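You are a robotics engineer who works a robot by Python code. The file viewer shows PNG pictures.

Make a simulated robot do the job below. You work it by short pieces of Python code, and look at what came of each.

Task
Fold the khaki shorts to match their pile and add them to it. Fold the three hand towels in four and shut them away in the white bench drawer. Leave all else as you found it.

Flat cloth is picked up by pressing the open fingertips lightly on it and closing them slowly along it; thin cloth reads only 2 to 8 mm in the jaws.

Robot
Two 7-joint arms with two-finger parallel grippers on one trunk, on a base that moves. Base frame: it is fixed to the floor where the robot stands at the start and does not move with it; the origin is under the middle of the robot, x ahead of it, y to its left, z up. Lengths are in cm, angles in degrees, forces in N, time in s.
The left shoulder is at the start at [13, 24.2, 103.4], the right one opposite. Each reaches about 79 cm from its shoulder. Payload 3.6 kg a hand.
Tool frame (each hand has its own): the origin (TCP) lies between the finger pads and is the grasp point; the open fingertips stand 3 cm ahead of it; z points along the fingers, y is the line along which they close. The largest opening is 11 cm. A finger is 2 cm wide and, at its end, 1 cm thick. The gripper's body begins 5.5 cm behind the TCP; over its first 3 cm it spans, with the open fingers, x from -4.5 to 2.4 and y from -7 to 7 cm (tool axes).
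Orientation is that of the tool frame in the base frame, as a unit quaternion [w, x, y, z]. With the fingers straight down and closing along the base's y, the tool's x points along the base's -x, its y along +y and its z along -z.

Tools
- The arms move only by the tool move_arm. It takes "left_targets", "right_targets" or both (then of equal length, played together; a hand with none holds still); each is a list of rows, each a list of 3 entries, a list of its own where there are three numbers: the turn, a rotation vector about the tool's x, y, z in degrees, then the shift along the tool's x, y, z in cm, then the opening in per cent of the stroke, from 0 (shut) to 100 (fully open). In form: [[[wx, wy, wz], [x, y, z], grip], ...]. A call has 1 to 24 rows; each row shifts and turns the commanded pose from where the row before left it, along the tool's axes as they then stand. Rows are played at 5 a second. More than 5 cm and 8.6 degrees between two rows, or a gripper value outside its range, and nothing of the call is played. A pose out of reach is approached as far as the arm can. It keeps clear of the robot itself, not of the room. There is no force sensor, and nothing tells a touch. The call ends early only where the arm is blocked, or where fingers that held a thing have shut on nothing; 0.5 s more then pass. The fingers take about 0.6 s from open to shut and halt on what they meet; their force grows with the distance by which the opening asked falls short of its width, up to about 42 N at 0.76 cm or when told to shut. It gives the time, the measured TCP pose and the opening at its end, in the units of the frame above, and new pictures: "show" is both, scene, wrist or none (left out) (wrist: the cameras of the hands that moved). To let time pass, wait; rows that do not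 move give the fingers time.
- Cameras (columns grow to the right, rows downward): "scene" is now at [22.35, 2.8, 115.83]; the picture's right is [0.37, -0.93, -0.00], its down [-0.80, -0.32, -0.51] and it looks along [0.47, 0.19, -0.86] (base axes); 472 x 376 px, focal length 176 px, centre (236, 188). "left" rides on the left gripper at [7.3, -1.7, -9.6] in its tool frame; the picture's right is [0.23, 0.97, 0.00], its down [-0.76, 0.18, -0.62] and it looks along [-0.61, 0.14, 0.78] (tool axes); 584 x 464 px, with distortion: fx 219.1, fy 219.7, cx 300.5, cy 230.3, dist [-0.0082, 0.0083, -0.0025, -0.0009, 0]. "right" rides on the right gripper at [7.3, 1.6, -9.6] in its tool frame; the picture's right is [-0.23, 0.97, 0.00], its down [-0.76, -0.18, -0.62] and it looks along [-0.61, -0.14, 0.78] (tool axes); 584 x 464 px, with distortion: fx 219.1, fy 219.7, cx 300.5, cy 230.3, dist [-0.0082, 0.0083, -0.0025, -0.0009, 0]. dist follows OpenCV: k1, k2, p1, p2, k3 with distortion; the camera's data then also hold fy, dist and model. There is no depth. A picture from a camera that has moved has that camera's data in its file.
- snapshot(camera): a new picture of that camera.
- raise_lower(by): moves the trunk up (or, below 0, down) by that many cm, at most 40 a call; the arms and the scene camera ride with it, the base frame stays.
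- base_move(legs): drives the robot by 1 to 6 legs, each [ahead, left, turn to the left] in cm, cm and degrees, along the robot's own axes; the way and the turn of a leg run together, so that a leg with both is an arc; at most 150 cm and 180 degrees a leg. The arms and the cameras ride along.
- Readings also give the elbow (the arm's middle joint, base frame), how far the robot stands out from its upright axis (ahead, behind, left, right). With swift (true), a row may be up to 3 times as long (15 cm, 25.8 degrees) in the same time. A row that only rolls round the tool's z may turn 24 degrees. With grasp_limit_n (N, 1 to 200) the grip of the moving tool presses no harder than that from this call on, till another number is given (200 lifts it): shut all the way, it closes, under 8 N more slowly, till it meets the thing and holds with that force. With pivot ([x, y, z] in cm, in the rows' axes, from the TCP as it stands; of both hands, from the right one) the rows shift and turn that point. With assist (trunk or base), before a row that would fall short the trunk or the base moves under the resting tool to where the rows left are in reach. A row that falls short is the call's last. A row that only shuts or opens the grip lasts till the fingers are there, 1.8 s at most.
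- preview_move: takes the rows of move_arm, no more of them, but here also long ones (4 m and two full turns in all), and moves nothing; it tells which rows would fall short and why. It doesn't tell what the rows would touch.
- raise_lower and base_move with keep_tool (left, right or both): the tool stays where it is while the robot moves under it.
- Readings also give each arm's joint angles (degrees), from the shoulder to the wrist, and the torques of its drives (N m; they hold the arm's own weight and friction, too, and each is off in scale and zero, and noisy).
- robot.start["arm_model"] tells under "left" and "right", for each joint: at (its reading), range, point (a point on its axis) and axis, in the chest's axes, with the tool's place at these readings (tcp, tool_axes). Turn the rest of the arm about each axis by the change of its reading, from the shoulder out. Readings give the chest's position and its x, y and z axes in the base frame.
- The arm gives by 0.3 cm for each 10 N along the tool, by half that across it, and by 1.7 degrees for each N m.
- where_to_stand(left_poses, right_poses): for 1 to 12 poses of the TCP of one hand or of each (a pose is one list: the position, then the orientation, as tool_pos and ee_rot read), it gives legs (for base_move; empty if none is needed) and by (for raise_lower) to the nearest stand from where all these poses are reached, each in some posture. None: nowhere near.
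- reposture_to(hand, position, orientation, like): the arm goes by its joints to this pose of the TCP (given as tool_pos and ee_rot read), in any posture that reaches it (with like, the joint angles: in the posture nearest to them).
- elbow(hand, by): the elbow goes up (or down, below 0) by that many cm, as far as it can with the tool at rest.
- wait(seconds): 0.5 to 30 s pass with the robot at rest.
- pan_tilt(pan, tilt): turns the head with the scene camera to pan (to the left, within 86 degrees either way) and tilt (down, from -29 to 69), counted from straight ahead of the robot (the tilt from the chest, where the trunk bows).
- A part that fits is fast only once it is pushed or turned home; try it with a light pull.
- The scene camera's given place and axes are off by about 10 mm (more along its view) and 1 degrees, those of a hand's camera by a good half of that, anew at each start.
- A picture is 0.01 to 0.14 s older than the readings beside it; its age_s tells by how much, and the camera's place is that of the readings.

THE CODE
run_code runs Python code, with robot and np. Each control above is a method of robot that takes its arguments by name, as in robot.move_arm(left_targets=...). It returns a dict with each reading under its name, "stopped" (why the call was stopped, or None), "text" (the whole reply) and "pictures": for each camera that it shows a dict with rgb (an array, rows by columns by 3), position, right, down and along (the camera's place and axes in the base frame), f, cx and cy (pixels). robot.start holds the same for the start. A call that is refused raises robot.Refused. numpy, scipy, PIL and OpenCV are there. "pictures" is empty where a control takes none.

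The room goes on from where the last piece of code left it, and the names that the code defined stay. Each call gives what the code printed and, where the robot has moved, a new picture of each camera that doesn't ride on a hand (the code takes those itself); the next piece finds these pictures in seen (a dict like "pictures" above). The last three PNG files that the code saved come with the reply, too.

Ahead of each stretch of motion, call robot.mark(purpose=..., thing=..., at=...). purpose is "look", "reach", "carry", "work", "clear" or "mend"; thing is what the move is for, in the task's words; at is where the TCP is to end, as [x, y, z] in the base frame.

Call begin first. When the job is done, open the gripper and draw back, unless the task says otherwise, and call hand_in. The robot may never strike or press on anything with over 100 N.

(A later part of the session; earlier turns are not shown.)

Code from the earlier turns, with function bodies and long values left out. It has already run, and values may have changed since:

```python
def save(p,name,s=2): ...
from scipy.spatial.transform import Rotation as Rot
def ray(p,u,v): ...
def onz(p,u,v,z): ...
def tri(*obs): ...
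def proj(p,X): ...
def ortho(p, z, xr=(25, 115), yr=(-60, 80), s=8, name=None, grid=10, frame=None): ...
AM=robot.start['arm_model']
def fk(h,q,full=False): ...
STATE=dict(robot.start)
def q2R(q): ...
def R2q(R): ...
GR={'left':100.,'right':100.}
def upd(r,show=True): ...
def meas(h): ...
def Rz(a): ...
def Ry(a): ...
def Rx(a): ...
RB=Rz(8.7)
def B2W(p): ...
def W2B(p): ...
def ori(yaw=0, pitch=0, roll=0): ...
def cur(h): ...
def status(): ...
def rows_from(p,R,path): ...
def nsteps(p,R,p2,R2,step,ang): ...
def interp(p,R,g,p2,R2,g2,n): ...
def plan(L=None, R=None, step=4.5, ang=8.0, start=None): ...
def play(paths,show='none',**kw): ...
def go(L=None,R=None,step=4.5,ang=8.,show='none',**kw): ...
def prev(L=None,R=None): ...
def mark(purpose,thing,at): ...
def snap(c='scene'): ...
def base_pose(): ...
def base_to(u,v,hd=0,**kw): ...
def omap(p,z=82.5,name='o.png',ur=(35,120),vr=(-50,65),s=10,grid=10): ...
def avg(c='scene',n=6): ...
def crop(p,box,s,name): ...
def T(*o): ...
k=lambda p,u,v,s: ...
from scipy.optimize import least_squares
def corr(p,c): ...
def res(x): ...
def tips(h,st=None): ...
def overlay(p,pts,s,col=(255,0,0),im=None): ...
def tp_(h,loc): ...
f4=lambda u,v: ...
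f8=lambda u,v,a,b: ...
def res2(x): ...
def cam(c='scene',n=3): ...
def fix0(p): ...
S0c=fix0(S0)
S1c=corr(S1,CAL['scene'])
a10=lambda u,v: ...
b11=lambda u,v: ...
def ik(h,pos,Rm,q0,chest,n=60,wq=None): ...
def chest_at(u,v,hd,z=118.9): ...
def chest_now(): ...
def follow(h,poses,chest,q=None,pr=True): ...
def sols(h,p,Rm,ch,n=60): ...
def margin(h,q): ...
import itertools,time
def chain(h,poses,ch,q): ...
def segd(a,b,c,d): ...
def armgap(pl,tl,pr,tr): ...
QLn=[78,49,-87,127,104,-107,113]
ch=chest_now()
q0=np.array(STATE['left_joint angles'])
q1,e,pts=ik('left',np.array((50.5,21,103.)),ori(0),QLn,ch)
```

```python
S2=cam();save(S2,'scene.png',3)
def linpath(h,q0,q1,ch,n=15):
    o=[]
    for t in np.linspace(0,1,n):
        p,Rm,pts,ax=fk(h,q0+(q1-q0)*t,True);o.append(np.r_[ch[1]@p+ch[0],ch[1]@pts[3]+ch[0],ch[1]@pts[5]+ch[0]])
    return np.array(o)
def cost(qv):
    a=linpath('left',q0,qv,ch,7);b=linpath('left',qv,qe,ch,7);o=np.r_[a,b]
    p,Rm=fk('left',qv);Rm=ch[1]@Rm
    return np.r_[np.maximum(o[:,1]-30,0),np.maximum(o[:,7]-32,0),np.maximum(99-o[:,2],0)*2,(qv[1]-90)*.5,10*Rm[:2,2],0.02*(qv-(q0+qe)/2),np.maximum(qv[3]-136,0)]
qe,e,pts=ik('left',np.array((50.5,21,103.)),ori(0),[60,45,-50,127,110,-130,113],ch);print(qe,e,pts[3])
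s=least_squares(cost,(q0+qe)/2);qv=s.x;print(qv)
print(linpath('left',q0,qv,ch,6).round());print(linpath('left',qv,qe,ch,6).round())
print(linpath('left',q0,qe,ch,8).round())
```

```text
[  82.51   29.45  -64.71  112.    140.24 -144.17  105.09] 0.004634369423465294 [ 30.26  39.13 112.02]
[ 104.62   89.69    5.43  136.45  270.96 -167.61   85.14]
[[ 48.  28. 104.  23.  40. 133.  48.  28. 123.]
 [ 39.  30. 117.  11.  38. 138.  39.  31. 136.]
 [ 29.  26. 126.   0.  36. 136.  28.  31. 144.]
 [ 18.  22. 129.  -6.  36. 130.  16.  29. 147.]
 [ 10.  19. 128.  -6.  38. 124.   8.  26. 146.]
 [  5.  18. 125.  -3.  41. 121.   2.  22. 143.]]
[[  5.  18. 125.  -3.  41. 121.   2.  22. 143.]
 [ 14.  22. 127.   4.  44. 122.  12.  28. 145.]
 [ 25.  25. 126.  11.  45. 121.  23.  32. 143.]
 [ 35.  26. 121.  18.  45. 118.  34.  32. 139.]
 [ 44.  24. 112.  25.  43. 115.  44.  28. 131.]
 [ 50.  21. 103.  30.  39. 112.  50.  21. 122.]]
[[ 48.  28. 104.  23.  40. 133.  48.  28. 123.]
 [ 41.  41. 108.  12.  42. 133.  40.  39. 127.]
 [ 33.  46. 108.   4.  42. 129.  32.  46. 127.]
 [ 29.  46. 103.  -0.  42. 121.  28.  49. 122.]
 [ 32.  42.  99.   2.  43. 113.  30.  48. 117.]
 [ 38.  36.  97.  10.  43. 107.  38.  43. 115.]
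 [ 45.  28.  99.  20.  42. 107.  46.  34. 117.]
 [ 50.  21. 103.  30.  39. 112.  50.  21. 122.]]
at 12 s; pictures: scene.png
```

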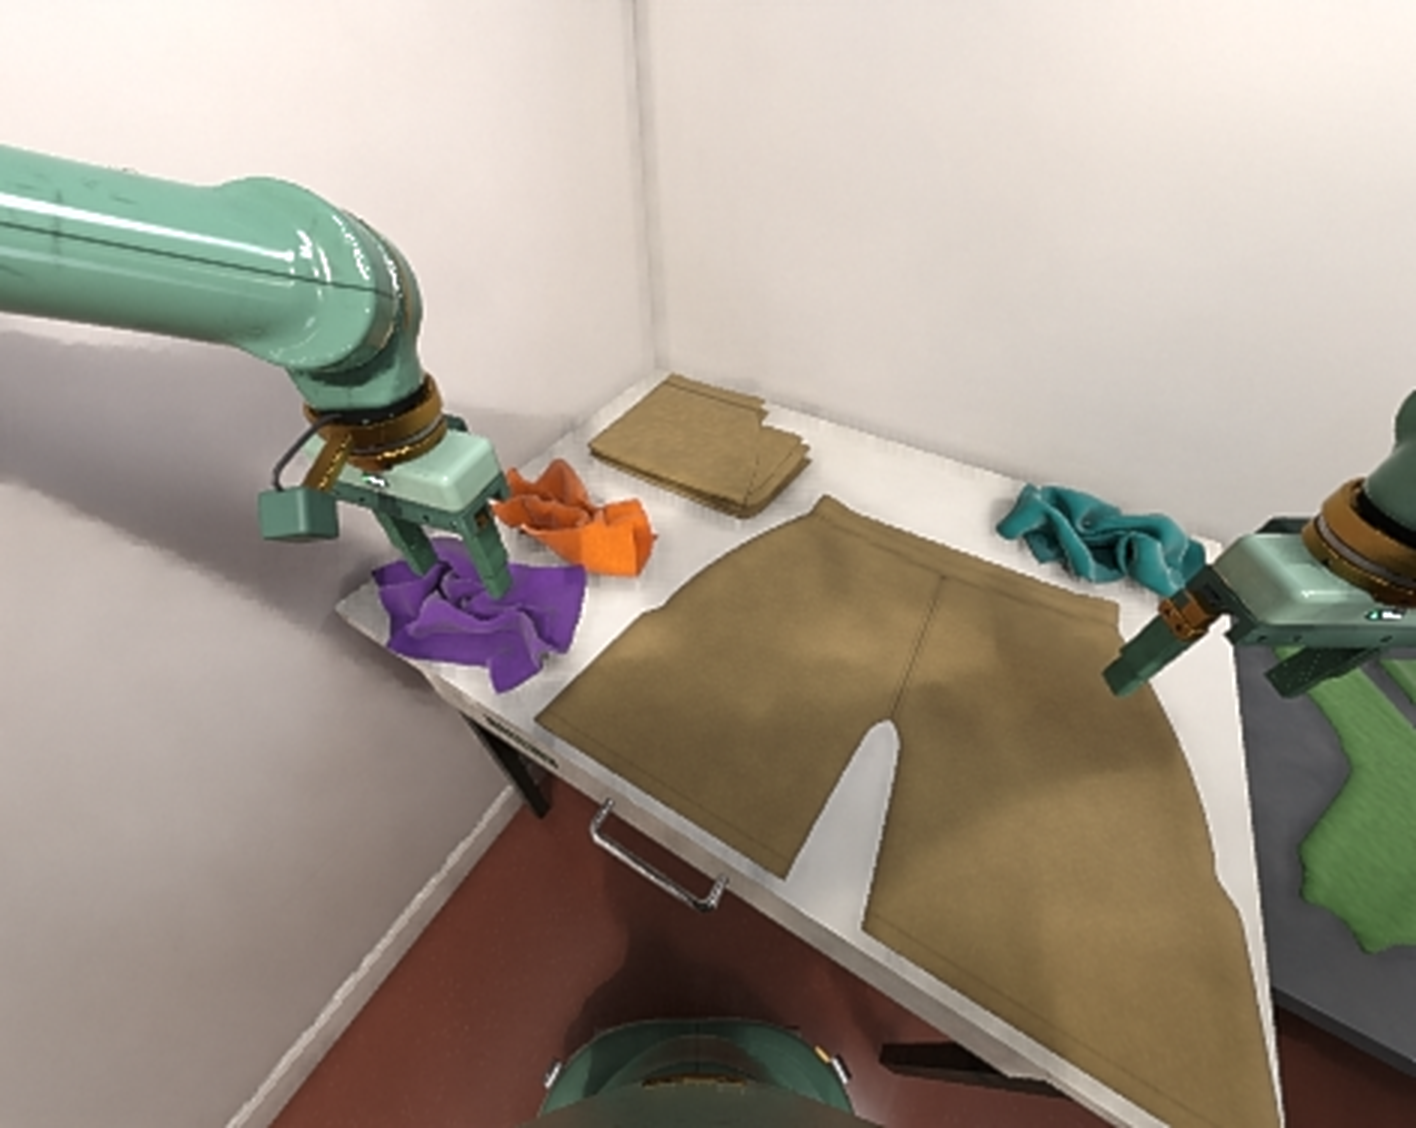

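```python
for u,v in [(508,812),(300,1068)]: print('skirting foot',W2B(onz(S2,u/3,v/3,0)))
print('corner',T(k(S1c,352,397,3),k(S2,659,372,3),k(S0c,484,103,3)))
rg=np.array(AM['left']['range'])
def cost(qv):
    a=linpath('left',q0,qv,ch,7);b=linpath('left',qv,qe,ch,7);o=np.r_[a,b]
    p,Rm=fk('left',qv);Rm=ch[1]@Rm
    return np.r_[np.maximum(o[:,1]-30,0),np.maximum(o[:,7]-32,0),np.maximum(abs(o[:,2]-104)-3,0),np.maximum(42-o[:,0],0)*.5,(qv[1]-90)*.5,10*Rm[:2,2],0.02*(qv-(q0+qe)/2),np.maximum(qv[3]-136,0)]
s=least_squares(cost,(q0+qe)/2,bounds=(rg[:,0]+5,rg[:,1]-5));qv=s.x;print(qv)
print(linpath('left',q0,qv,ch,6).round());print(linpath('left',qv,qe,ch,6).round())
```

```text
skirting foot [46.52 56.77  0.  ]
skirting foot [-4.54 57.53  0.  ]
corner (array([114.12,  54.88,  82.54]), [1.5, 1.07, 0.43])
[-13.73  97.69  24.53 139.   124.59 -50.62  84.87]
[[ 48.  28. 104.  23.  40. 133.  48.  28. 123.]
 [ 45.  30. 105.  18.  41. 133.  44.  31. 124.]
 [ 43.  31. 105.  13.  42. 132.  39.  34. 124.]
 [ 41.  31. 106.   8.  43. 130.  35.  35. 123.]
 [ 40.  29. 106.   4.  43. 126.  32.  35. 122.]
 [ 40.  27. 107.   1.  43. 123.  29.  35. 121.]]
[[ 40.  27. 107.   1.  43. 123.  29.  35. 121.]
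 [ 38.  31. 105.  -0.  42. 116.  28.  39. 119.]
 [ 39.  30. 102.   3.  42. 109.  31.  40. 116.]
 [ 42.  26. 101.  11.  42. 105.  38.  37. 116.]
 [ 46.  23. 101.  21.  42. 106.  45.  31. 118.]
 [ 50.  21. 103.  30.  39. 112.  50.  21. 122.]]
at 12 s; pictures: none, as the robot has not moved
```

```python
def repost(h,q,ch=None):
    ch=ch or chest_now();p,Rm=fk(h,q);p=ch[1]@p+ch[0];Rm=ch[1]@Rm
    U,_,Vt=np.linalg.svd(Rm);Rm=U@Vt
    return upd(robot.reposture_to(hand=h,position=[float(a) for a in B2W(p)],orientation=[float(a) for a in R2q(RB@Rm)],like=[float(a) for a in q]))
r=repost('left',qv);print(STATE['left_joint angles'],STATE['time_s'])
q0=np.array(STATE['left_joint angles']);o=linpath('left',q0,qe,chest_now());print(o.max(0).round())
if o[:,1].max()<36:
    r=repost('left',qe)
status()
```

```text
[-12.3, 98.1, 22.9, 139.1, 124.5, -50.2, 84.6] 13.7
[ 51.  31. 107.  30.  43. 123.  51.  40. 122.]
left p [ 50.6   20.98 102.96] z [ 0.  0. -1.] y [-0.  1.  0.] w 6.01 q [84.7, 30.3, -67.4, 112.0, 138.1, -139.7, 102.2] elb [ 30.13  39.48 113.  ]
right p [ 68.1  -23.63 102.95] z [ 0.  0. -1.] y [-0.5   0.86 -0.  ] w 11.0 q [129.1, 82.0, -115.6, 128.9, -120.0, 111.1, -170.2] elb [ 58.28 -50.9  121.1 ]
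base [ 18.65 -10.47] 30.0 chest [ 23.42  -7.96 118.87] out [49.0, 32.0, 44.0, 62.0] t 16.9
at 17 s; pictures: scene
```

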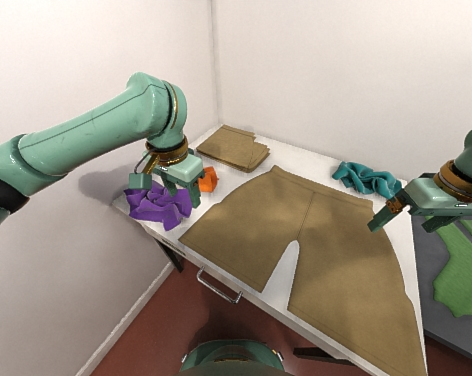

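```python
mark('reach','khaki shorts',(87,10,85))
r=upd(robot.raise_lower(by=-8));status()
Lw=[((50,21.5,90),ori(0),45)];Rw=[((87,10.5,90),ori(0,15),45)]
r=prev(Lw,Rw)
if 'every row' in r['text']:
    go(Lw,Rw);status()
    Lp=cam('left');Rp=cam('right');save(Lp,'left.png');save(Rp,'right.png')
```

```text
left p [50.51 20.98 95.  ] z [ 0.  0. -1.] y [0. 1. 0.] w 6.01 q [116.8, 34.5, -98.6, 118.5, 130.9, -101.4, 83.8] elb [ 30.69  41.94 116.6 ]
right p [ 68.08 -23.67  95.1 ] z [ 0.01  0.   -1.  ] y [-0.5   0.86 -0.  ] w 11.0 q [93.7, 87.3, -72.2, 134.5, -124.6, 118.3, -172.6] elb [ 59.06 -51.02 110.71]
base [ 18.64 -10.47] 30.0 chest [ 25.86  -6.57 110.91] out [49.0, 32.0, 46.0, 62.0] t 18.4
every row is in reach
left p [50.03 21.5  89.9 ] z [-0. -0. -1.] y [-0.  1. -0.] w 5.1 q [109.9, 35.9, -100.5, 119.9, 121.4, -97.8, 83.2] elb [ 30.59  42.65 113.1 ]
right p [87.07 10.46 89.69] z [ 0.25 -0.   -0.97] y [-0.  1. -0.] w 4.91 q [99.2, 14.4, -86.4, 52.8, -140.1, 102.1, -142.7] elb [ 68.89 -15.17 108.5 ]
base [ 18.65 -10.48] 30.0 chest [ 25.97  -6.51 110.84] out [73.0, 32.0, 47.0, 36.0] t 20.8
at 21 s; pictures: scene, left.png, right.png
```

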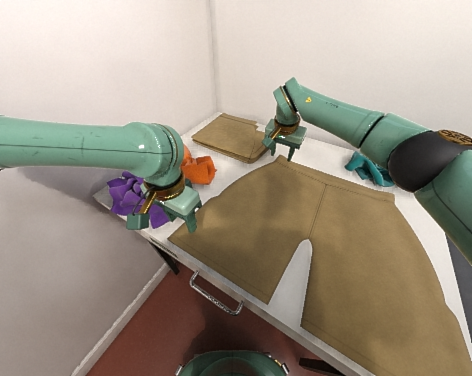

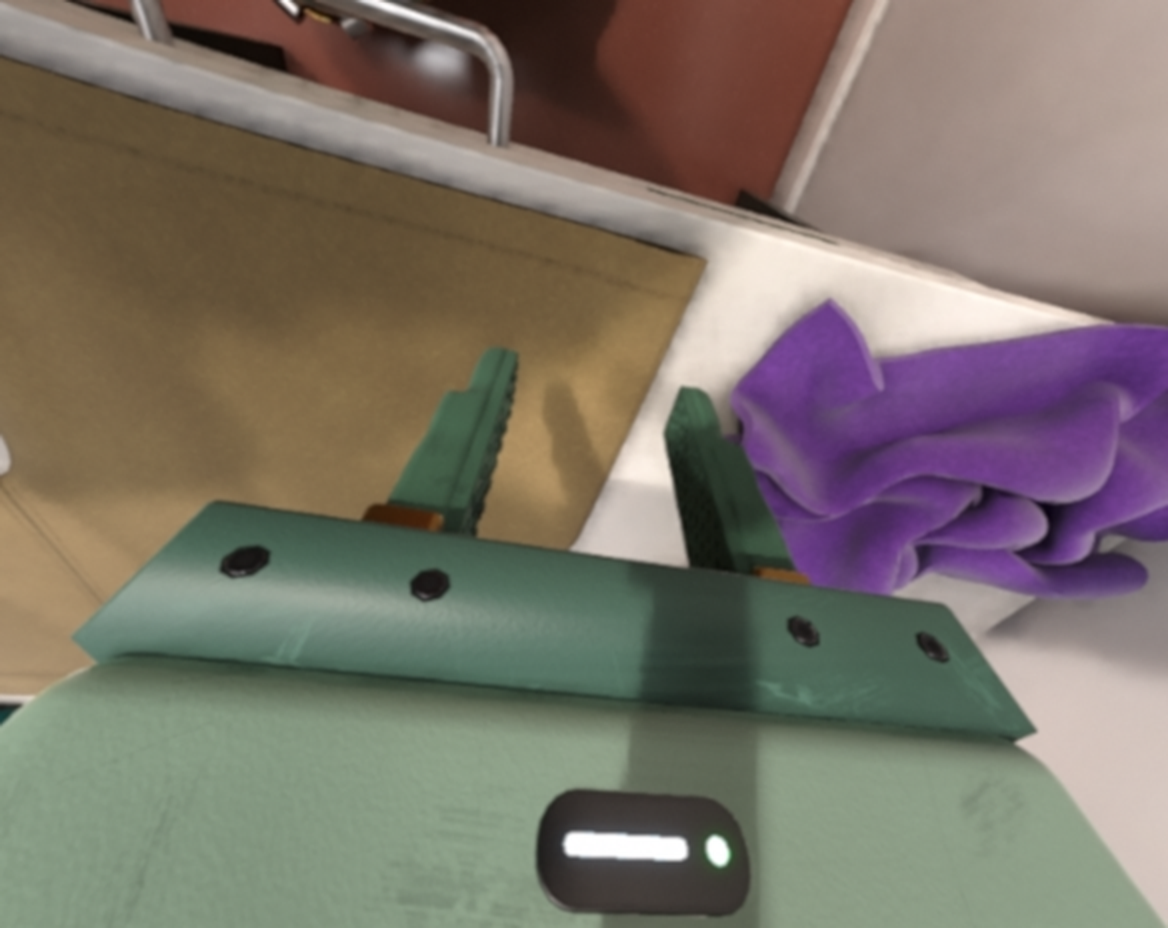

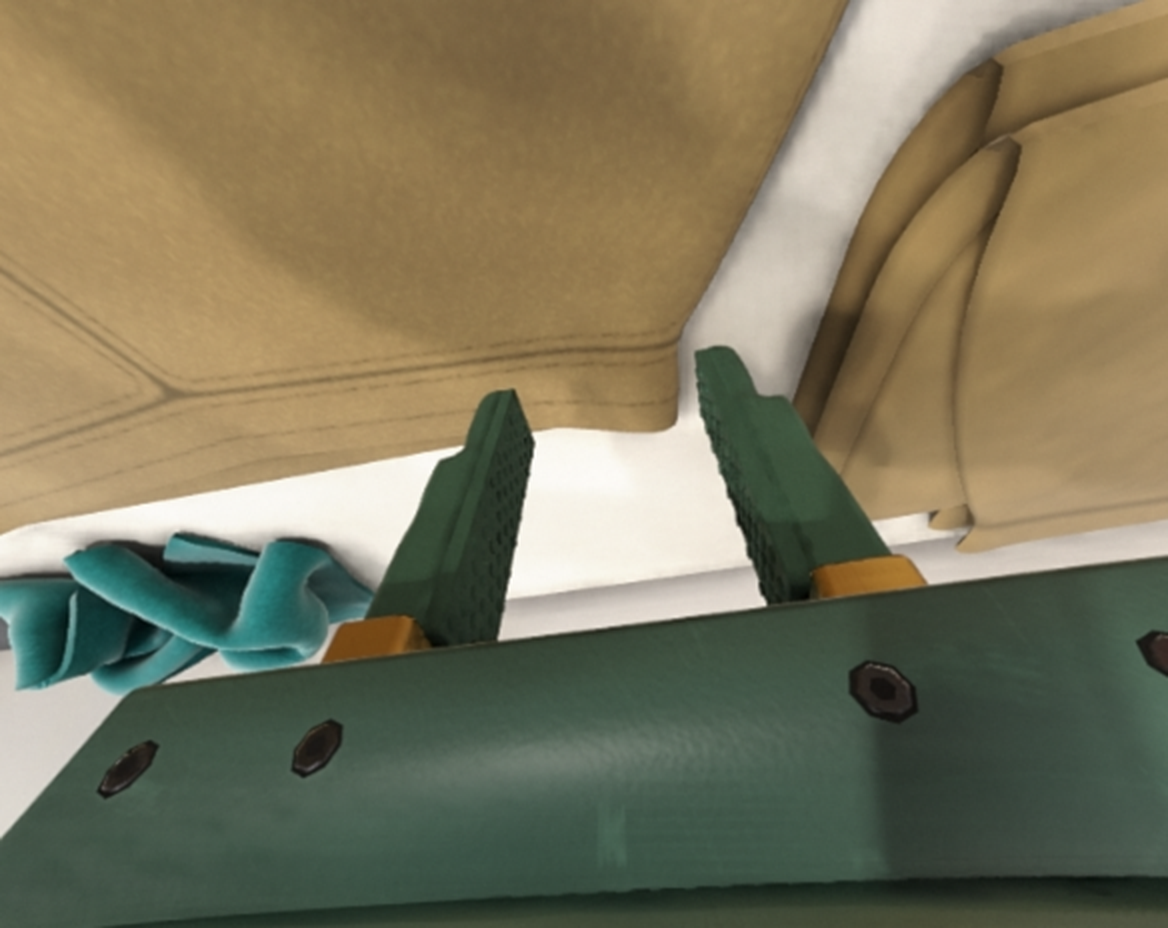

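```python
def at(p,u,v,s=2,z=81.95): return W2B(onz(p,(u+.5)/s-.5,(v+.5)/s-.5,z))
for uv in [(706,260),(660,365),(610,475)]: print('L',at(Lp,*uv))
for uv in [(678,425),(680,340),(760,188),(845,5),(170,393)]: print('R',at(Rp,*uv))
S=cam()
print('hemL tri',T(k(Lp,706,260,2),k(S2,535,720,3)),T(k(Lp,706,260,2),k(S1c,367,820,3)))
print('fly',T(k(Rp,170,393,2),k(S2,945,578,3)),T(k(Rp,170,393,2),k(S1c,716,513,3)))
print('waist corner',T(k(Rp,678,425,2),k(S2,825,494,3)))
print('S2',at(S2,535,720,3),at(S2,945,578,3),at(S2,887,719,3))
print('pile',T(k(Rp,1010,142,2),k(S1c,510,516,3)),T(k(Rp,957,548,2),k(S1c,496,408,3)))
```

```text
L [46.35 24.74 81.95]
L [50.77 24.41 81.95]
L [57.31 23.83 81.95]
R [95.24 12.69 81.95]
R [90.27 13.11 81.95]
R [85.42 15.77 81.95]
R [82.02 17.36 81.95]
R [87.74 -7.22 81.95]
hemL tri (array([46.4 , 24.7 , 82.05]), [0.07, 0.07]) (array([46.32, 24.72, 82.05]), [0.01, 0.01])
fly (array([87.78, -7.13, 82.14]), [0.14, 0.14]) (array([87.69, -7.04, 82.15]), [0.07, 0.07])
waist corner (array([97.03, 12.78, 80.71]), [0.21, 0.21])
S2 [46.49 24.75 81.95] [88.18 -7.2  81.95] [65.11 -6.57 81.95]
pile (array([85.1 , 21.32, 83.48]), [0.03, 0.03]) (array([110.89,  30.1 ,  84.11]), [0.22, 0.22])
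at 21 s; pictures: none, as the robot has not moved
```

```python
CMD={}
def cmd(h):
    p,R=cur(h)
    if h in CMD and np.linalg.norm(CMD[h][0]-p)<1.2 and np.degrees(np.linalg.norm(Rot.from_matrix(CMD[h][1].T@R).as_rotvec()))<5: return CMD[h]
    return p,R
def plan(L=None,R=None,step=4.5,ang=8.,start=None):
    W={h:w for h,w in(('left',L),('right',R)) if w}
    s={h:(start[h] if start else cmd(h)+(GR[h],)) for h in W}; out={h:[] for h in W}
    for i in range(max(len(w) for w in W.values())):
        tg={};n=1
        for h,w in W.items():
            e=w[i] if i<len(w) and w[i] is not None else (None,None,None)
            e=tuple(e)+(None,)*(5-len(e))
            tg[h]=(s[h][0] if e[0] is None else np.array(e[0],float),s[h][1] if e[1] is None else e[1],s[h][2] if e[2] is None else e[2])
            n=max(n,nsteps(s[h][0],s[h][1],tg[h][0],tg[h][1],e[3] or step,ang),e[4] or 1)
        for h in W:
            out[h]+=interp(*s[h],*tg[h],n); s[h]=tg[h]
    return out
def play(paths,show='none',**kw):
    n=len(next(iter(paths.values())));i=0;r=None
    nc=int(np.ceil(n/24));per=int(np.ceil(n/nc))
    while i<n:
        a={h+'_targets':rows_from(*cmd(h),pa[i:i+per]) for h,pa in paths.items()}
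        if show!='none' and i+per>=n: a['show']=show
        r=upd(robot.move_arm(**a,**kw))
        bad=False
        for h,pa in paths.items():
            t=pa[min(i+per,n)-1];GR[h]=t[2];CMD[h]=(t[0],t[1])
            e=cur(h)[0]-t[0]
            if np.linalg.norm(e)>0.4: print(h,'off by',e)
            if np.linalg.norm(e)>1.5: bad=True
        if r['stopped'] or bad:
            CMD.clear();print(r['text'][:900]); r['bad']=True; break
        i+=per
    return r
def jac(h):
    c,Cm=chest_now();p,Rm,pts,ax=fk(h,STATE[h+'_joint angles'],True)
    return (np.cross(ax,p-pts)@Cm.T).T/100
def tq(h): return np.array(STATE[h+'_joint torques'])
def force(h,t0): return -np.linalg.lstsq(jac(h).T[:4],(tq(h)-t0)[:4],rcond=None)[0]
CMD['left']=(np.array((50,21.5,90.)),ori(0));CMD['right']=(np.array((87,10.5,90.)),ori(0,15))
mark('reach','khaki shorts',(50,21.3,84.7))
go([((50,21.3,85.6),)],[((87.3,11,85.8),ori(0,10))],step=2.5)
T0={h:tq(h) for h in('left','right')}
print(cur('left')[0],cur('right')[0],T0)
for dz in (0.35,0.7):
    go([((50,21.3,85.6-dz),)],[((87.3,11,85.8-dz),)])
    for h in('left','right'): print(h,CMD[h][0][2],cur(h)[0],force(h,T0[h]),tq(h)-T0[h])
```

```text
[50.   21.33 85.55] [87.32 11.01 85.57] {'left': array([13.78,  0.55,  6.67,  0.77, -0.01, -0.01,  0.07]), 'right': array([18.93,  0.02,  4.96,  1.59, -0.09, -0.39,  0.12])}
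left 85.25 [50.   21.3  85.18] [-1.01 -0.31  2.8 ] [-0.78  0.13 -0.48 -0.37  0.06 -0.12  0.  ]
right 85.45 [87.35 10.98 85.2 ] [-2.92 -2.63  1.46] [ 0.14 -0.21 -0.09 -0.14  0.12  0.08 -0.03]
left 84.89999999999999 [50.   21.3  85.11] [-3.27  0.66  9.91] [-2.78 -0.32 -1.89 -0.83 -0.15 -0.01 -0.05]
right 85.1 [87.31 10.95 85.13] [-8.05 -8.34 10.86] [-3.65 -0.97 -1.03 -0.4   0.38  0.44 -0.03]
at 23 s; pictures: scene
```

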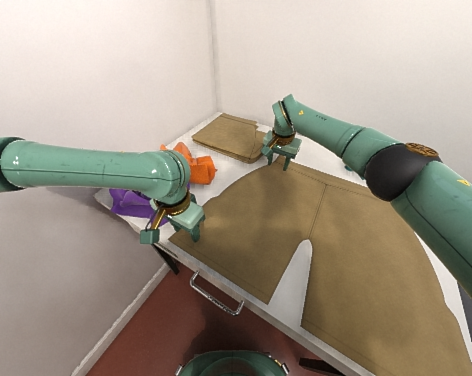

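```python
mark('work','khaki shorts',(50,18.5,88))
go([((50,19.2,84.97),None,0,None,7),(None,None,0,None,2)],[((87.3,8.9,85.15),None,0,None,7),(None,None,0,None,2)])
print(STATE['left_gripper_width'],STATE['right_gripper_width'])
go([((50,19.0,89),)],[((87.3,8.7,89),)],step=2)
status()
Lp=cam('left');Rp=cam('right');save(Lp,'left.png');save(Rp,'right.png');save(cam(),'scene.png',3)
```

```text
0.68 0.84
left p [50.06 19.01 88.99] z [-0.   -0.01 -1.  ] y [ 0.    1.   -0.01] w 0.42 q [109.1, 32.0, -101.3, 120.5, 119.6, -96.0, 86.6] elb [ 32.35  41.58 112.81]
right p [87.3   8.65 88.75] z [ 0.17 -0.   -0.99] y [ 0.  1. -0.] w 0.77 q [98.8, 16.5, -86.8, 51.4, -135.4, 102.6, -146.4] elb [ 69.25 -16.26 108.28]
base [ 18.65 -10.47] 30.0 chest [ 25.95  -6.48 110.82] out [73.0, 32.0, 45.0, 37.0] t 26.1
at 26 s; pictures: scene, left.png, right.png, scene.png
```

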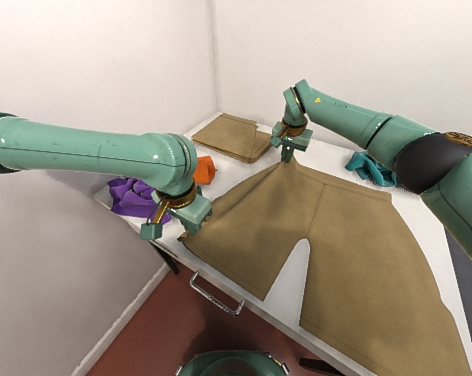

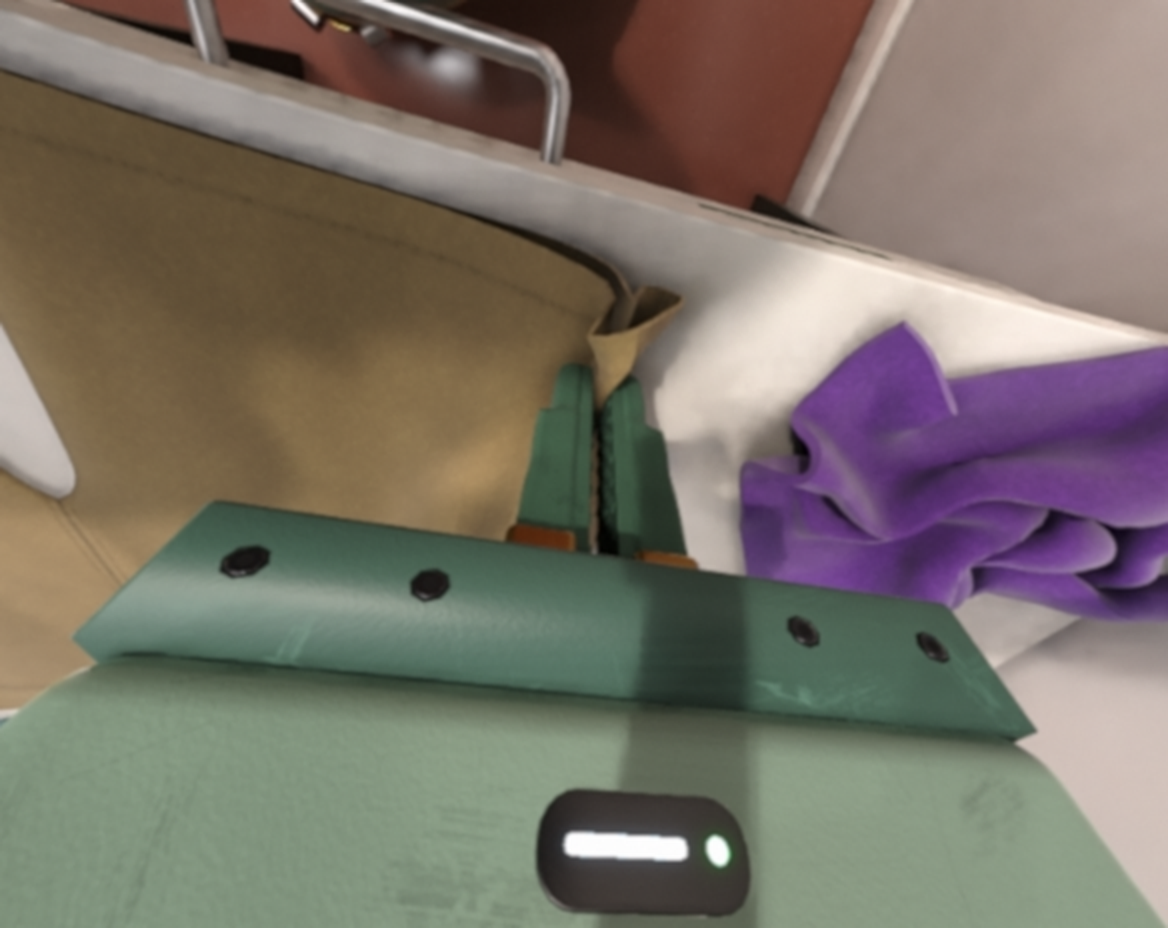

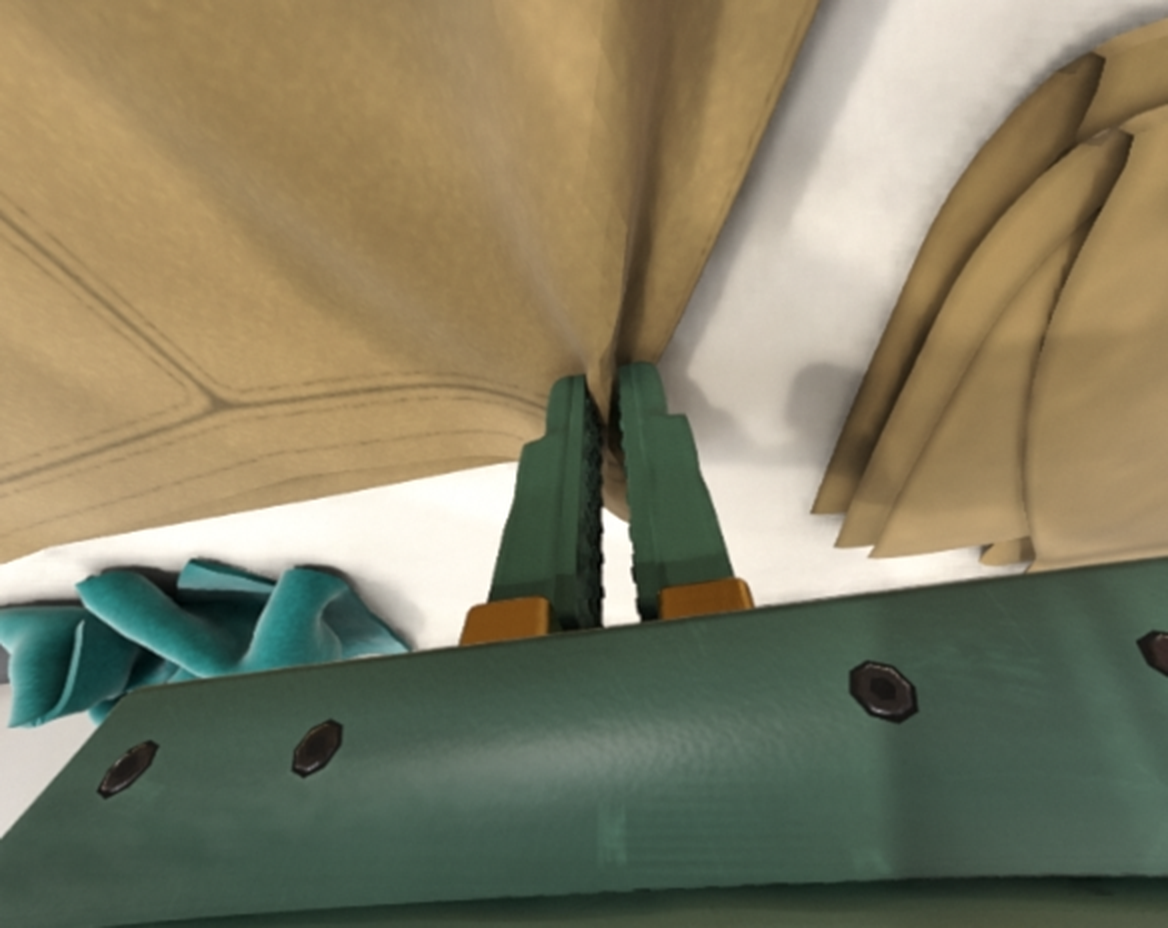

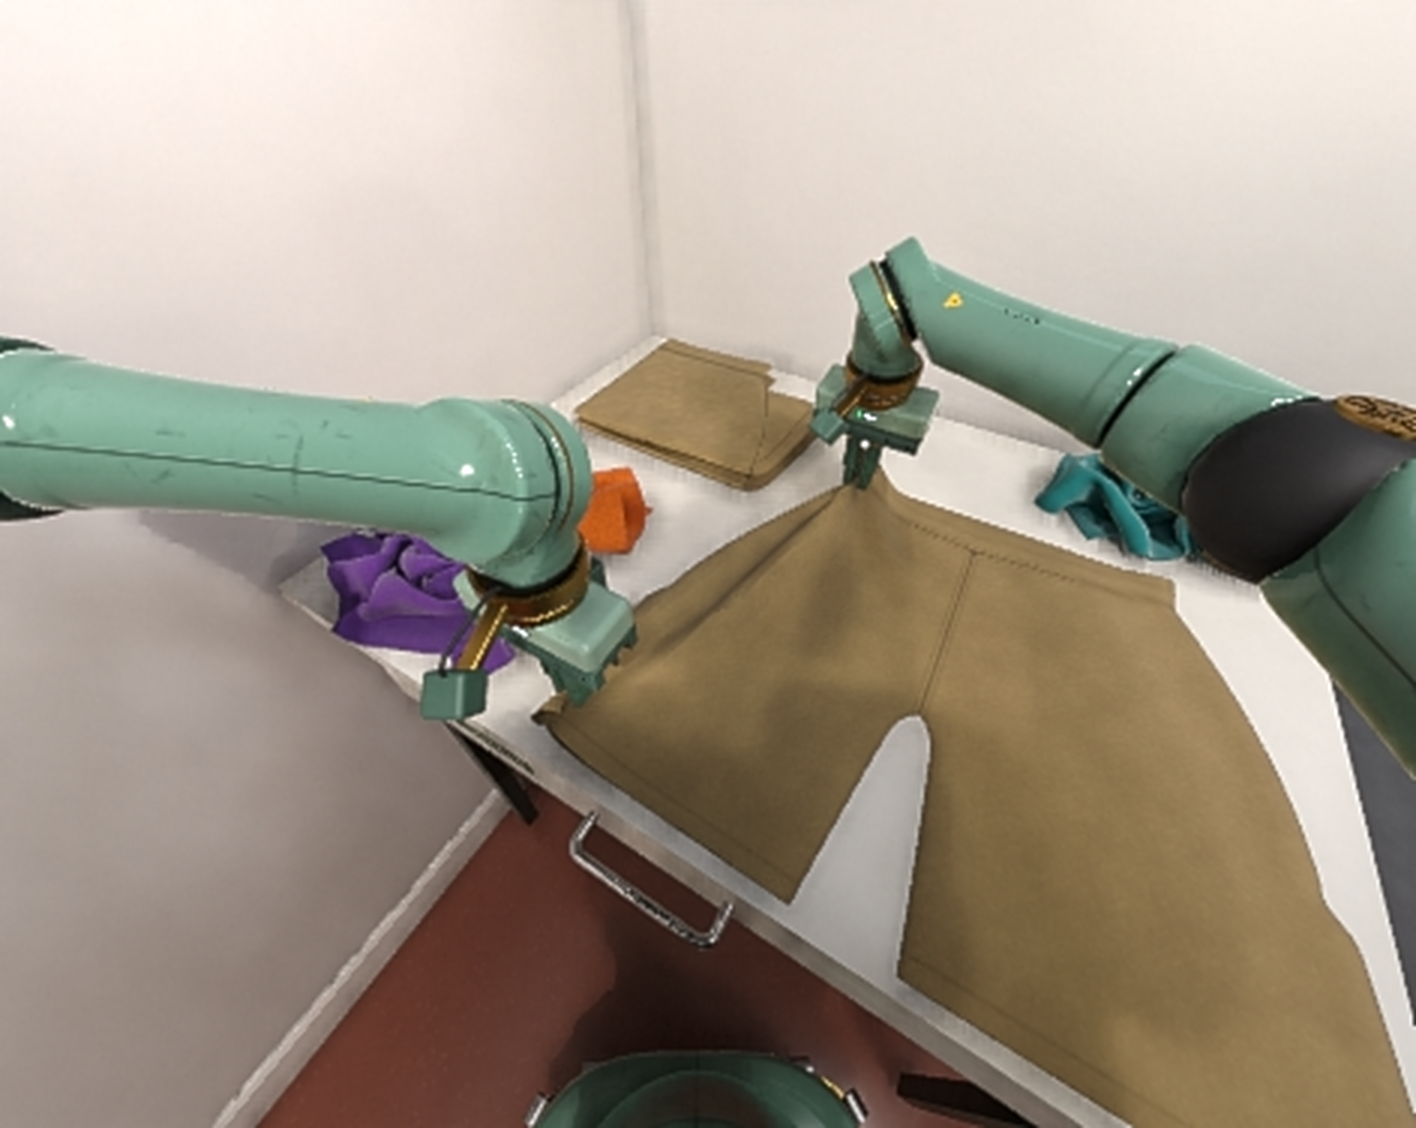

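```python
def tipw(tip,Rm,g=None,step=None,n=None): return (np.array(tip,float)-3*Rm[:,2],Rm,g,step,n)
mark('work','khaki shorts',(50,-33,86))
Lw=[tipw((50.2,14.5,93),ori(0,0,-12)),tipw((50.5,8.5,100.5),ori(0,0,-22)),tipw((50.7,1,105),ori(0,5,-25))]
Rw=[tipw((87.8,6,88.5),ori(0,10,-5)),tipw((87.8,4,91.5),ori(0,10,-8)),tipw((87.8,1.5,93.7),ori(0,12,-8))]
r=prev(Lw,Rw)
if 'every row' in r['text']:
    go(Lw,Rw,step=3);status();save(cam(),'scene.png',3)
```

```text
every row is in reach
left p [ 50.53   2.31 107.71] z [ 0.08 -0.43 -0.9 ] y [ 0.03  0.91 -0.42] w 0.4 q [122.4, 19.0, -80.7, 115.9, 141.9, -83.3, 92.0] elb [ 36.27  36.13 121.01]
right p [87.18  1.85 96.46] z [ 0.2  -0.14 -0.97] y [ 0.03  0.99 -0.14] w 0.77 q [110.5, 26.3, -94.8, 65.7, -135.9, 116.1, -149.2] elb [ 70.47 -21.52 114.01]
base [ 18.65 -10.47] 30.0 chest [ 25.95  -6.49 110.84] out [70.0, 32.0, 37.0, 43.0] t 29.5
at 30 s; pictures: scene, scene.png
```

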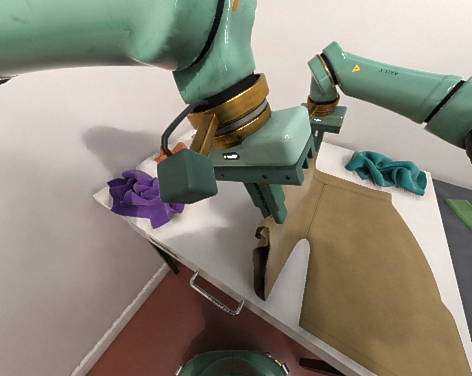

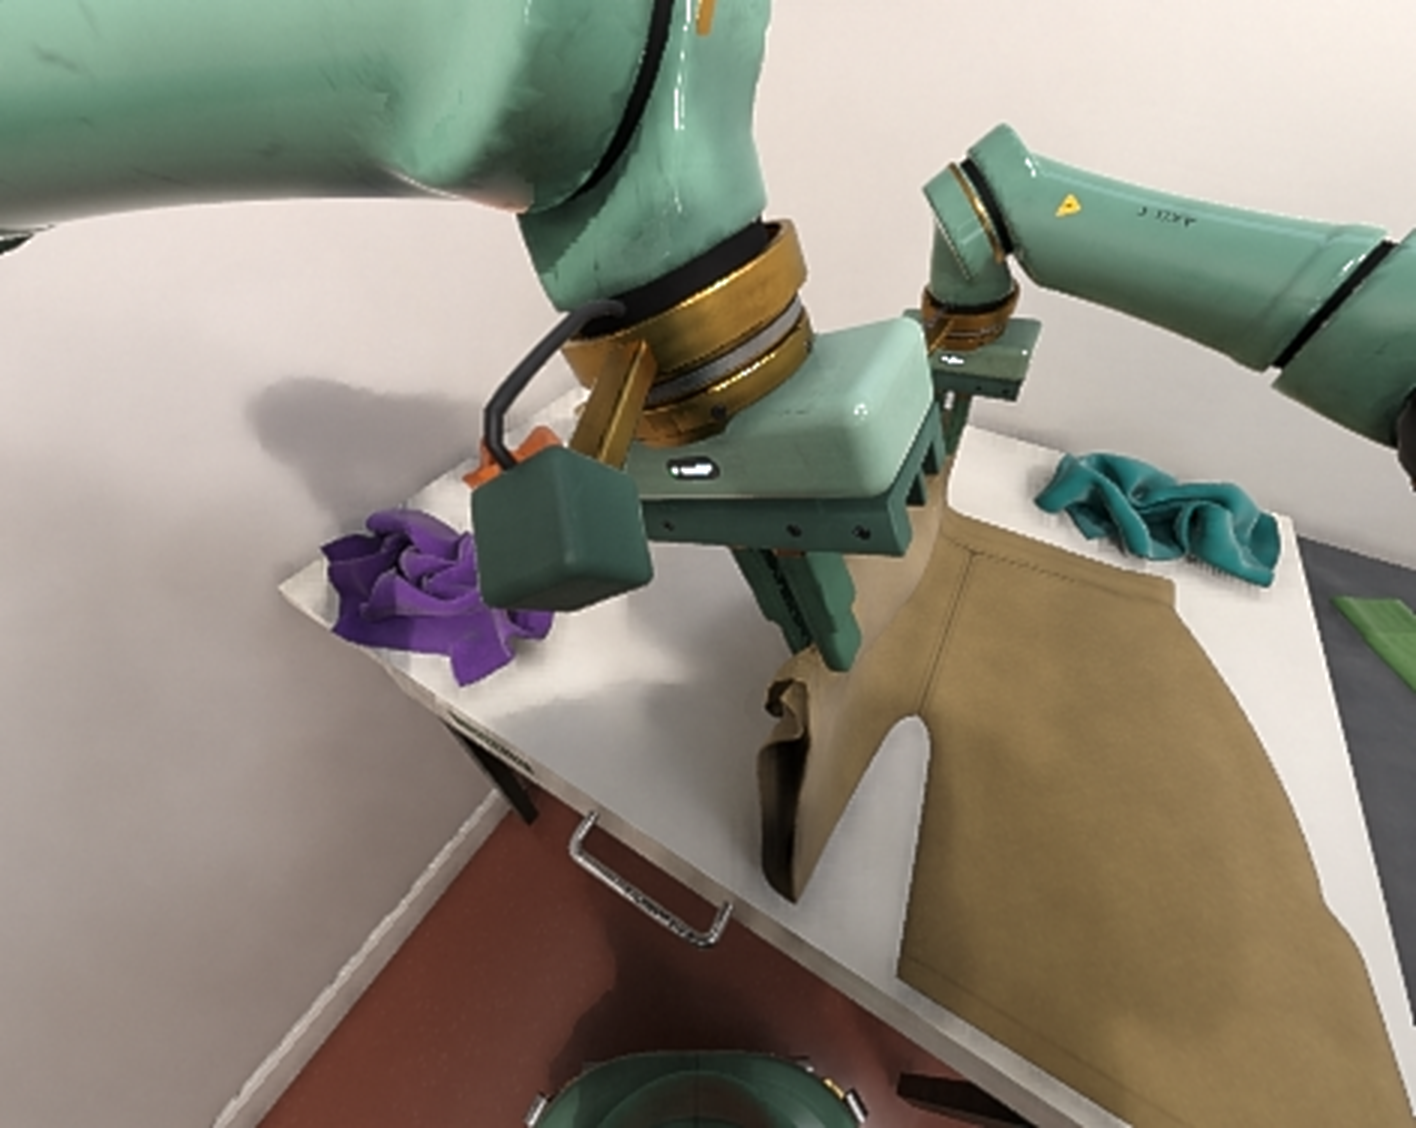

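```python
r=base_to(18.65,-25.8,30);CMD.clear();status()
save(cam(),'s1.png',2)
if not r['stopped']:
    r=base_to(18.65,-41,30,keep_tool='both');CMD.clear();print(r['text'][:300]);status()
S=cam();save(S,'scene.png',3)
```

```text
left p [ 50.51 -12.82 107.73] z [ 0.08 -0.43 -0.9 ] y [ 0.03  0.91 -0.42] w 0.4 q [122.4, 19.0, -80.7, 115.9, 141.9, -83.3, 92.0] elb [ 36.08  20.97 121.  ]
right p [ 87.17 -13.07  96.5 ] z [ 0.2  -0.14 -0.97] y [ 0.02  0.99 -0.13] w 0.77 q [110.5, 26.2, -94.8, 65.7, -135.9, 116.1, -149.2] elb [ 70.59 -36.48 113.99]
base [ 18.86 -25.78] 30.5 chest [ 25.94 -21.76 110.87] out [70.0, 32.0, 37.0, 43.0] t 31.9
time_s: 35.0
left_tool_pos: [51.85, -4.78, 107.66]
left_ee_rot: [0.06, -0.069, 0.973, -0.214]
left_gripper_width: 0.4
left_joint angles: [119.4, 33.1, -80.3, 116.0, 148.1, -91.5, 82.0]
left_joint torques: [13.16, -0.53, 6.94, -2.08, 0.39, 0.49, 0.07]
left_elbow: [27.81, 21.59, 118.7]
right_tool_pos:
left p [ 50.53 -12.57 107.66] z [ 0.08 -0.43 -0.9 ] y [ 0.03  0.91 -0.42] w 0.4 q [119.4, 33.1, -80.3, 116.0, 148.1, -91.5, 82.0] elb [ 30.76  17.14 118.7 ]
right p [ 87.22 -12.8   96.49] z [ 0.2  -0.14 -0.97] y [ 0.02  0.99 -0.13] w 0.77 q [109.1, 1.5, -96.2, 29.2, -133.2, 113.3, -159.4] elb [ 65.55 -33.08 113.41]
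base [ 18.59 -34.62] 30.4 chest [ 25.89 -30.58 110.85] out [75.0, 31.0, 45.0, 30.0] t 35.0
at 35 s; pictures: scene, s1.png, scene.png
```

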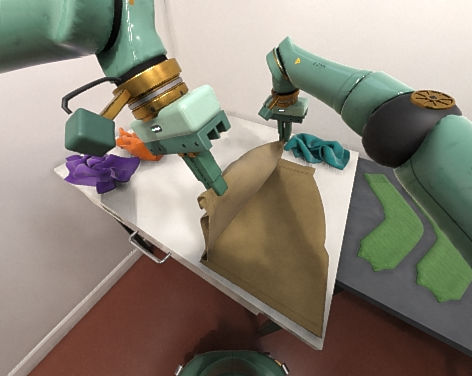

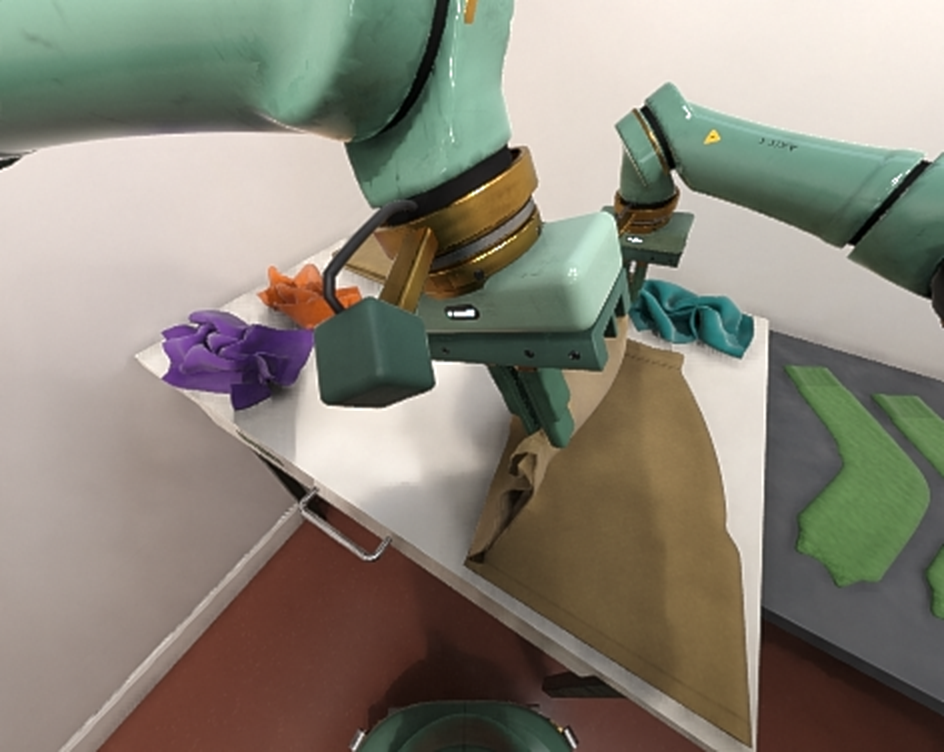

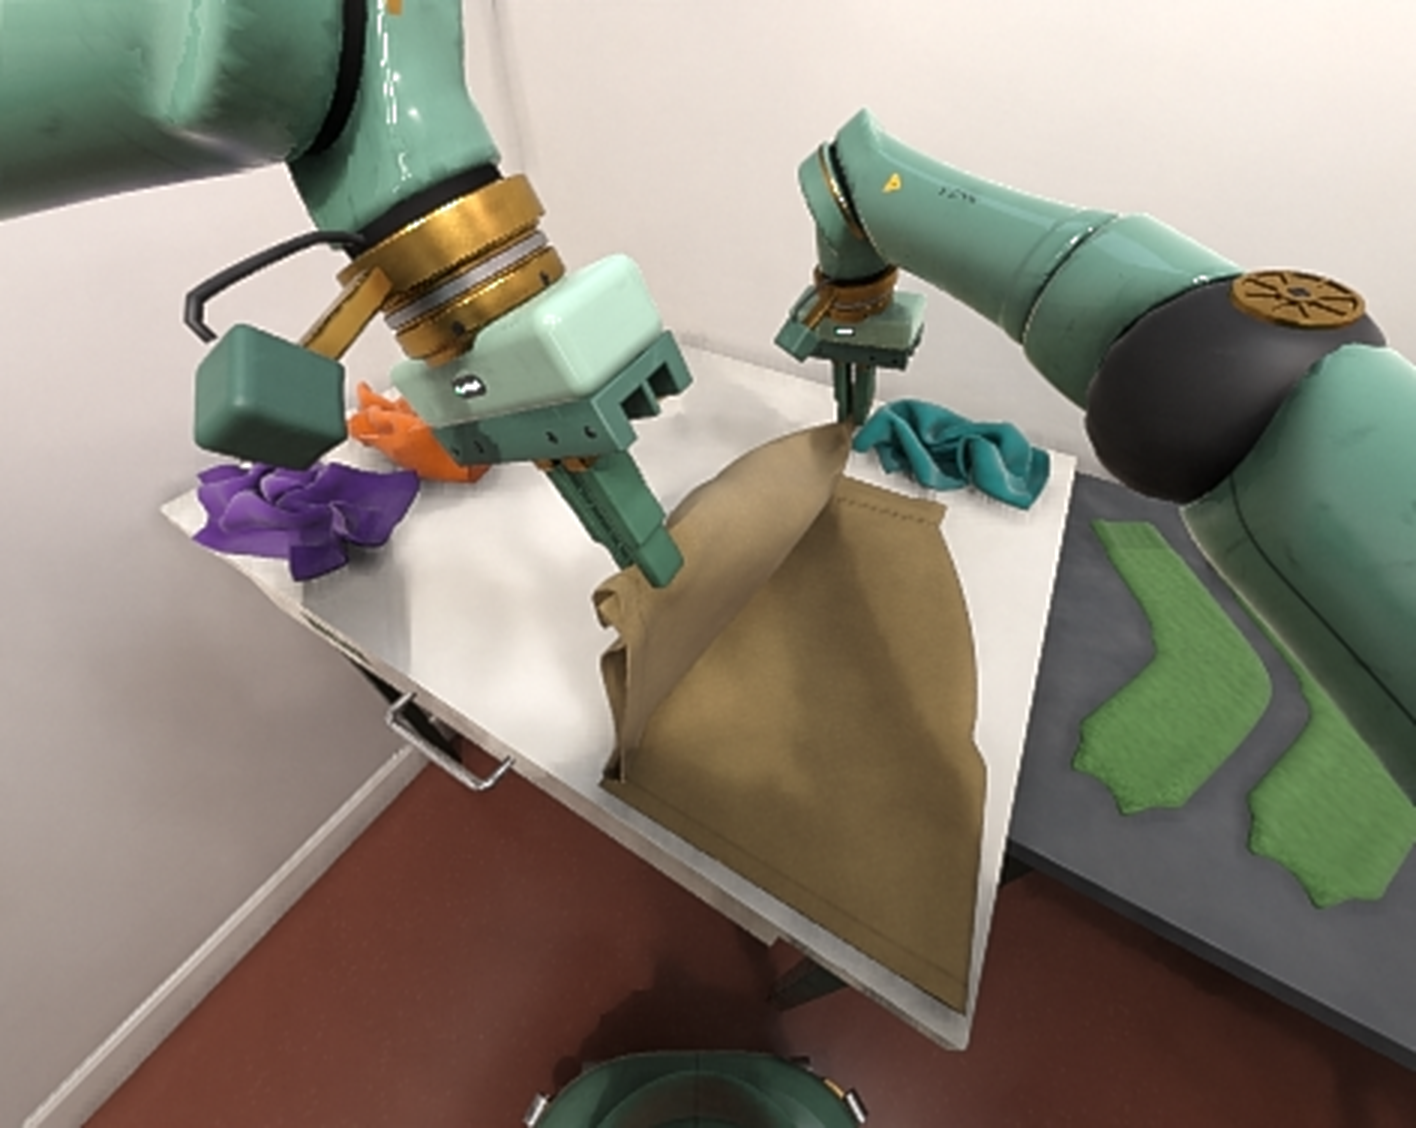

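```python
print(at(S,963,1015,3),at(S,600,783,3),at(S,945,508,3),at(S,943,524,3))
Lw=[tipw((50.5,-20,102),ori(0,5,-15)),tipw((50.3,-27,95.5),ori(0,3,-5)),tipw((50.2,-31,89),ori(0,0,5)),tipw((50.1,-32.7,84),ori(0,0,15))]
Rw=[tipw((87.8,-16.5,92.5),ori(0,12,0)),tipw((87.8,-19.5,89.5),ori(0,10,8)),tipw((87.8,-21.3,86.5),ori(0,10,15)),tipw((87.8,-22.2,84),ori(0,10,22))]
r=prev(Lw,Rw)
```

```text
[ 46.28 -38.13  81.95] [46.17 -9.89 81.95] [ 94.25 -25.82  81.95] [ 91.18 -26.3   81.95]
left hand would fall short: row 3, 4 (row 3: the arm would meet the robot's body; short by 3.8 cm and 5.0 degrees; the last pose is in reach with the trunk moved by 5.0 cm; with assist the robot looks for a place from which the rows are in reach)
at 36 s; pictures: scene
```

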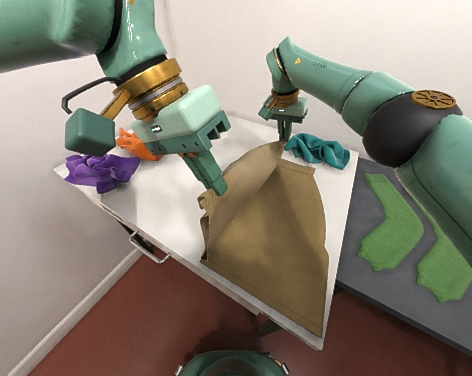

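```python
go(Lw[:2],[Rw[0],tipw((87.8,-19.5,89.5),ori(0,15,15))],step=3)
r=base_to(18.6,-46,30,keep_tool='both');CMD.clear();status()
Lw2=Lw[2:];Rw2=[tipw((87.8,-21.3,86.5),ori(0,12,20)),tipw((87.8,-22.2,84),ori(0,12,25))]
r=prev(Lw2,Rw2)
if 'every row' in r['text']:
    go(Lw2,Rw2,step=2.5);status()
S=cam();save(S,'scene.png',3);Lp=cam('left');Rp=cam('right');save(Lp,'left.png');save(Rp,'right.png')
```

```text
left p [ 50.04 -26.8   98.47] z [ 0.05 -0.09 -0.99] y [ 0.01  1.   -0.09] w 0.4 q [123.9, 19.4, -96.0, 120.9, 133.0, -89.7, 95.7] elb [ 36.31   0.61 120.99]
right p [ 87.03 -20.34  92.27] z [ 0.25  0.26 -0.93] y [-0.07  0.97  0.25] w 0.75 q [99.1, 13.9, -81.8, 52.3, -131.1, 87.8, -139.1] elb [ 68.6  -50.84 108.8 ]
base [ 18.77 -46.43] 29.4 chest [ 25.82 -42.06 110.93] out [75.0, 31.0, 38.0, 36.0] t 40.7
every row is in reach
left p [ 50.13 -33.62  86.9 ] z [ 0.    0.26 -0.97] y [0.   0.97 0.26] w 0.4 q [120.7, -11.2, -111.4, 109.2, 125.3, -91.1, 112.3] elb [ 44.9  -13.35 118.59]
right p [ 87.22 -23.57  86.74] z [ 0.19  0.42 -0.89] y [-0.09  0.91  0.41] w 0.75 q [88.4, 24.7, -75.3, 63.4, -127.1, 75.3, -137.2] elb [ 69.59 -56.87 103.71]
base [ 18.77 -46.43] 29.4 chest [ 25.79 -42.15 110.92] out [73.0, 31.0, 30.0, 42.0] t 42.8
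at 43 s; pictures: scene, scene.png, left.png, right.png
```

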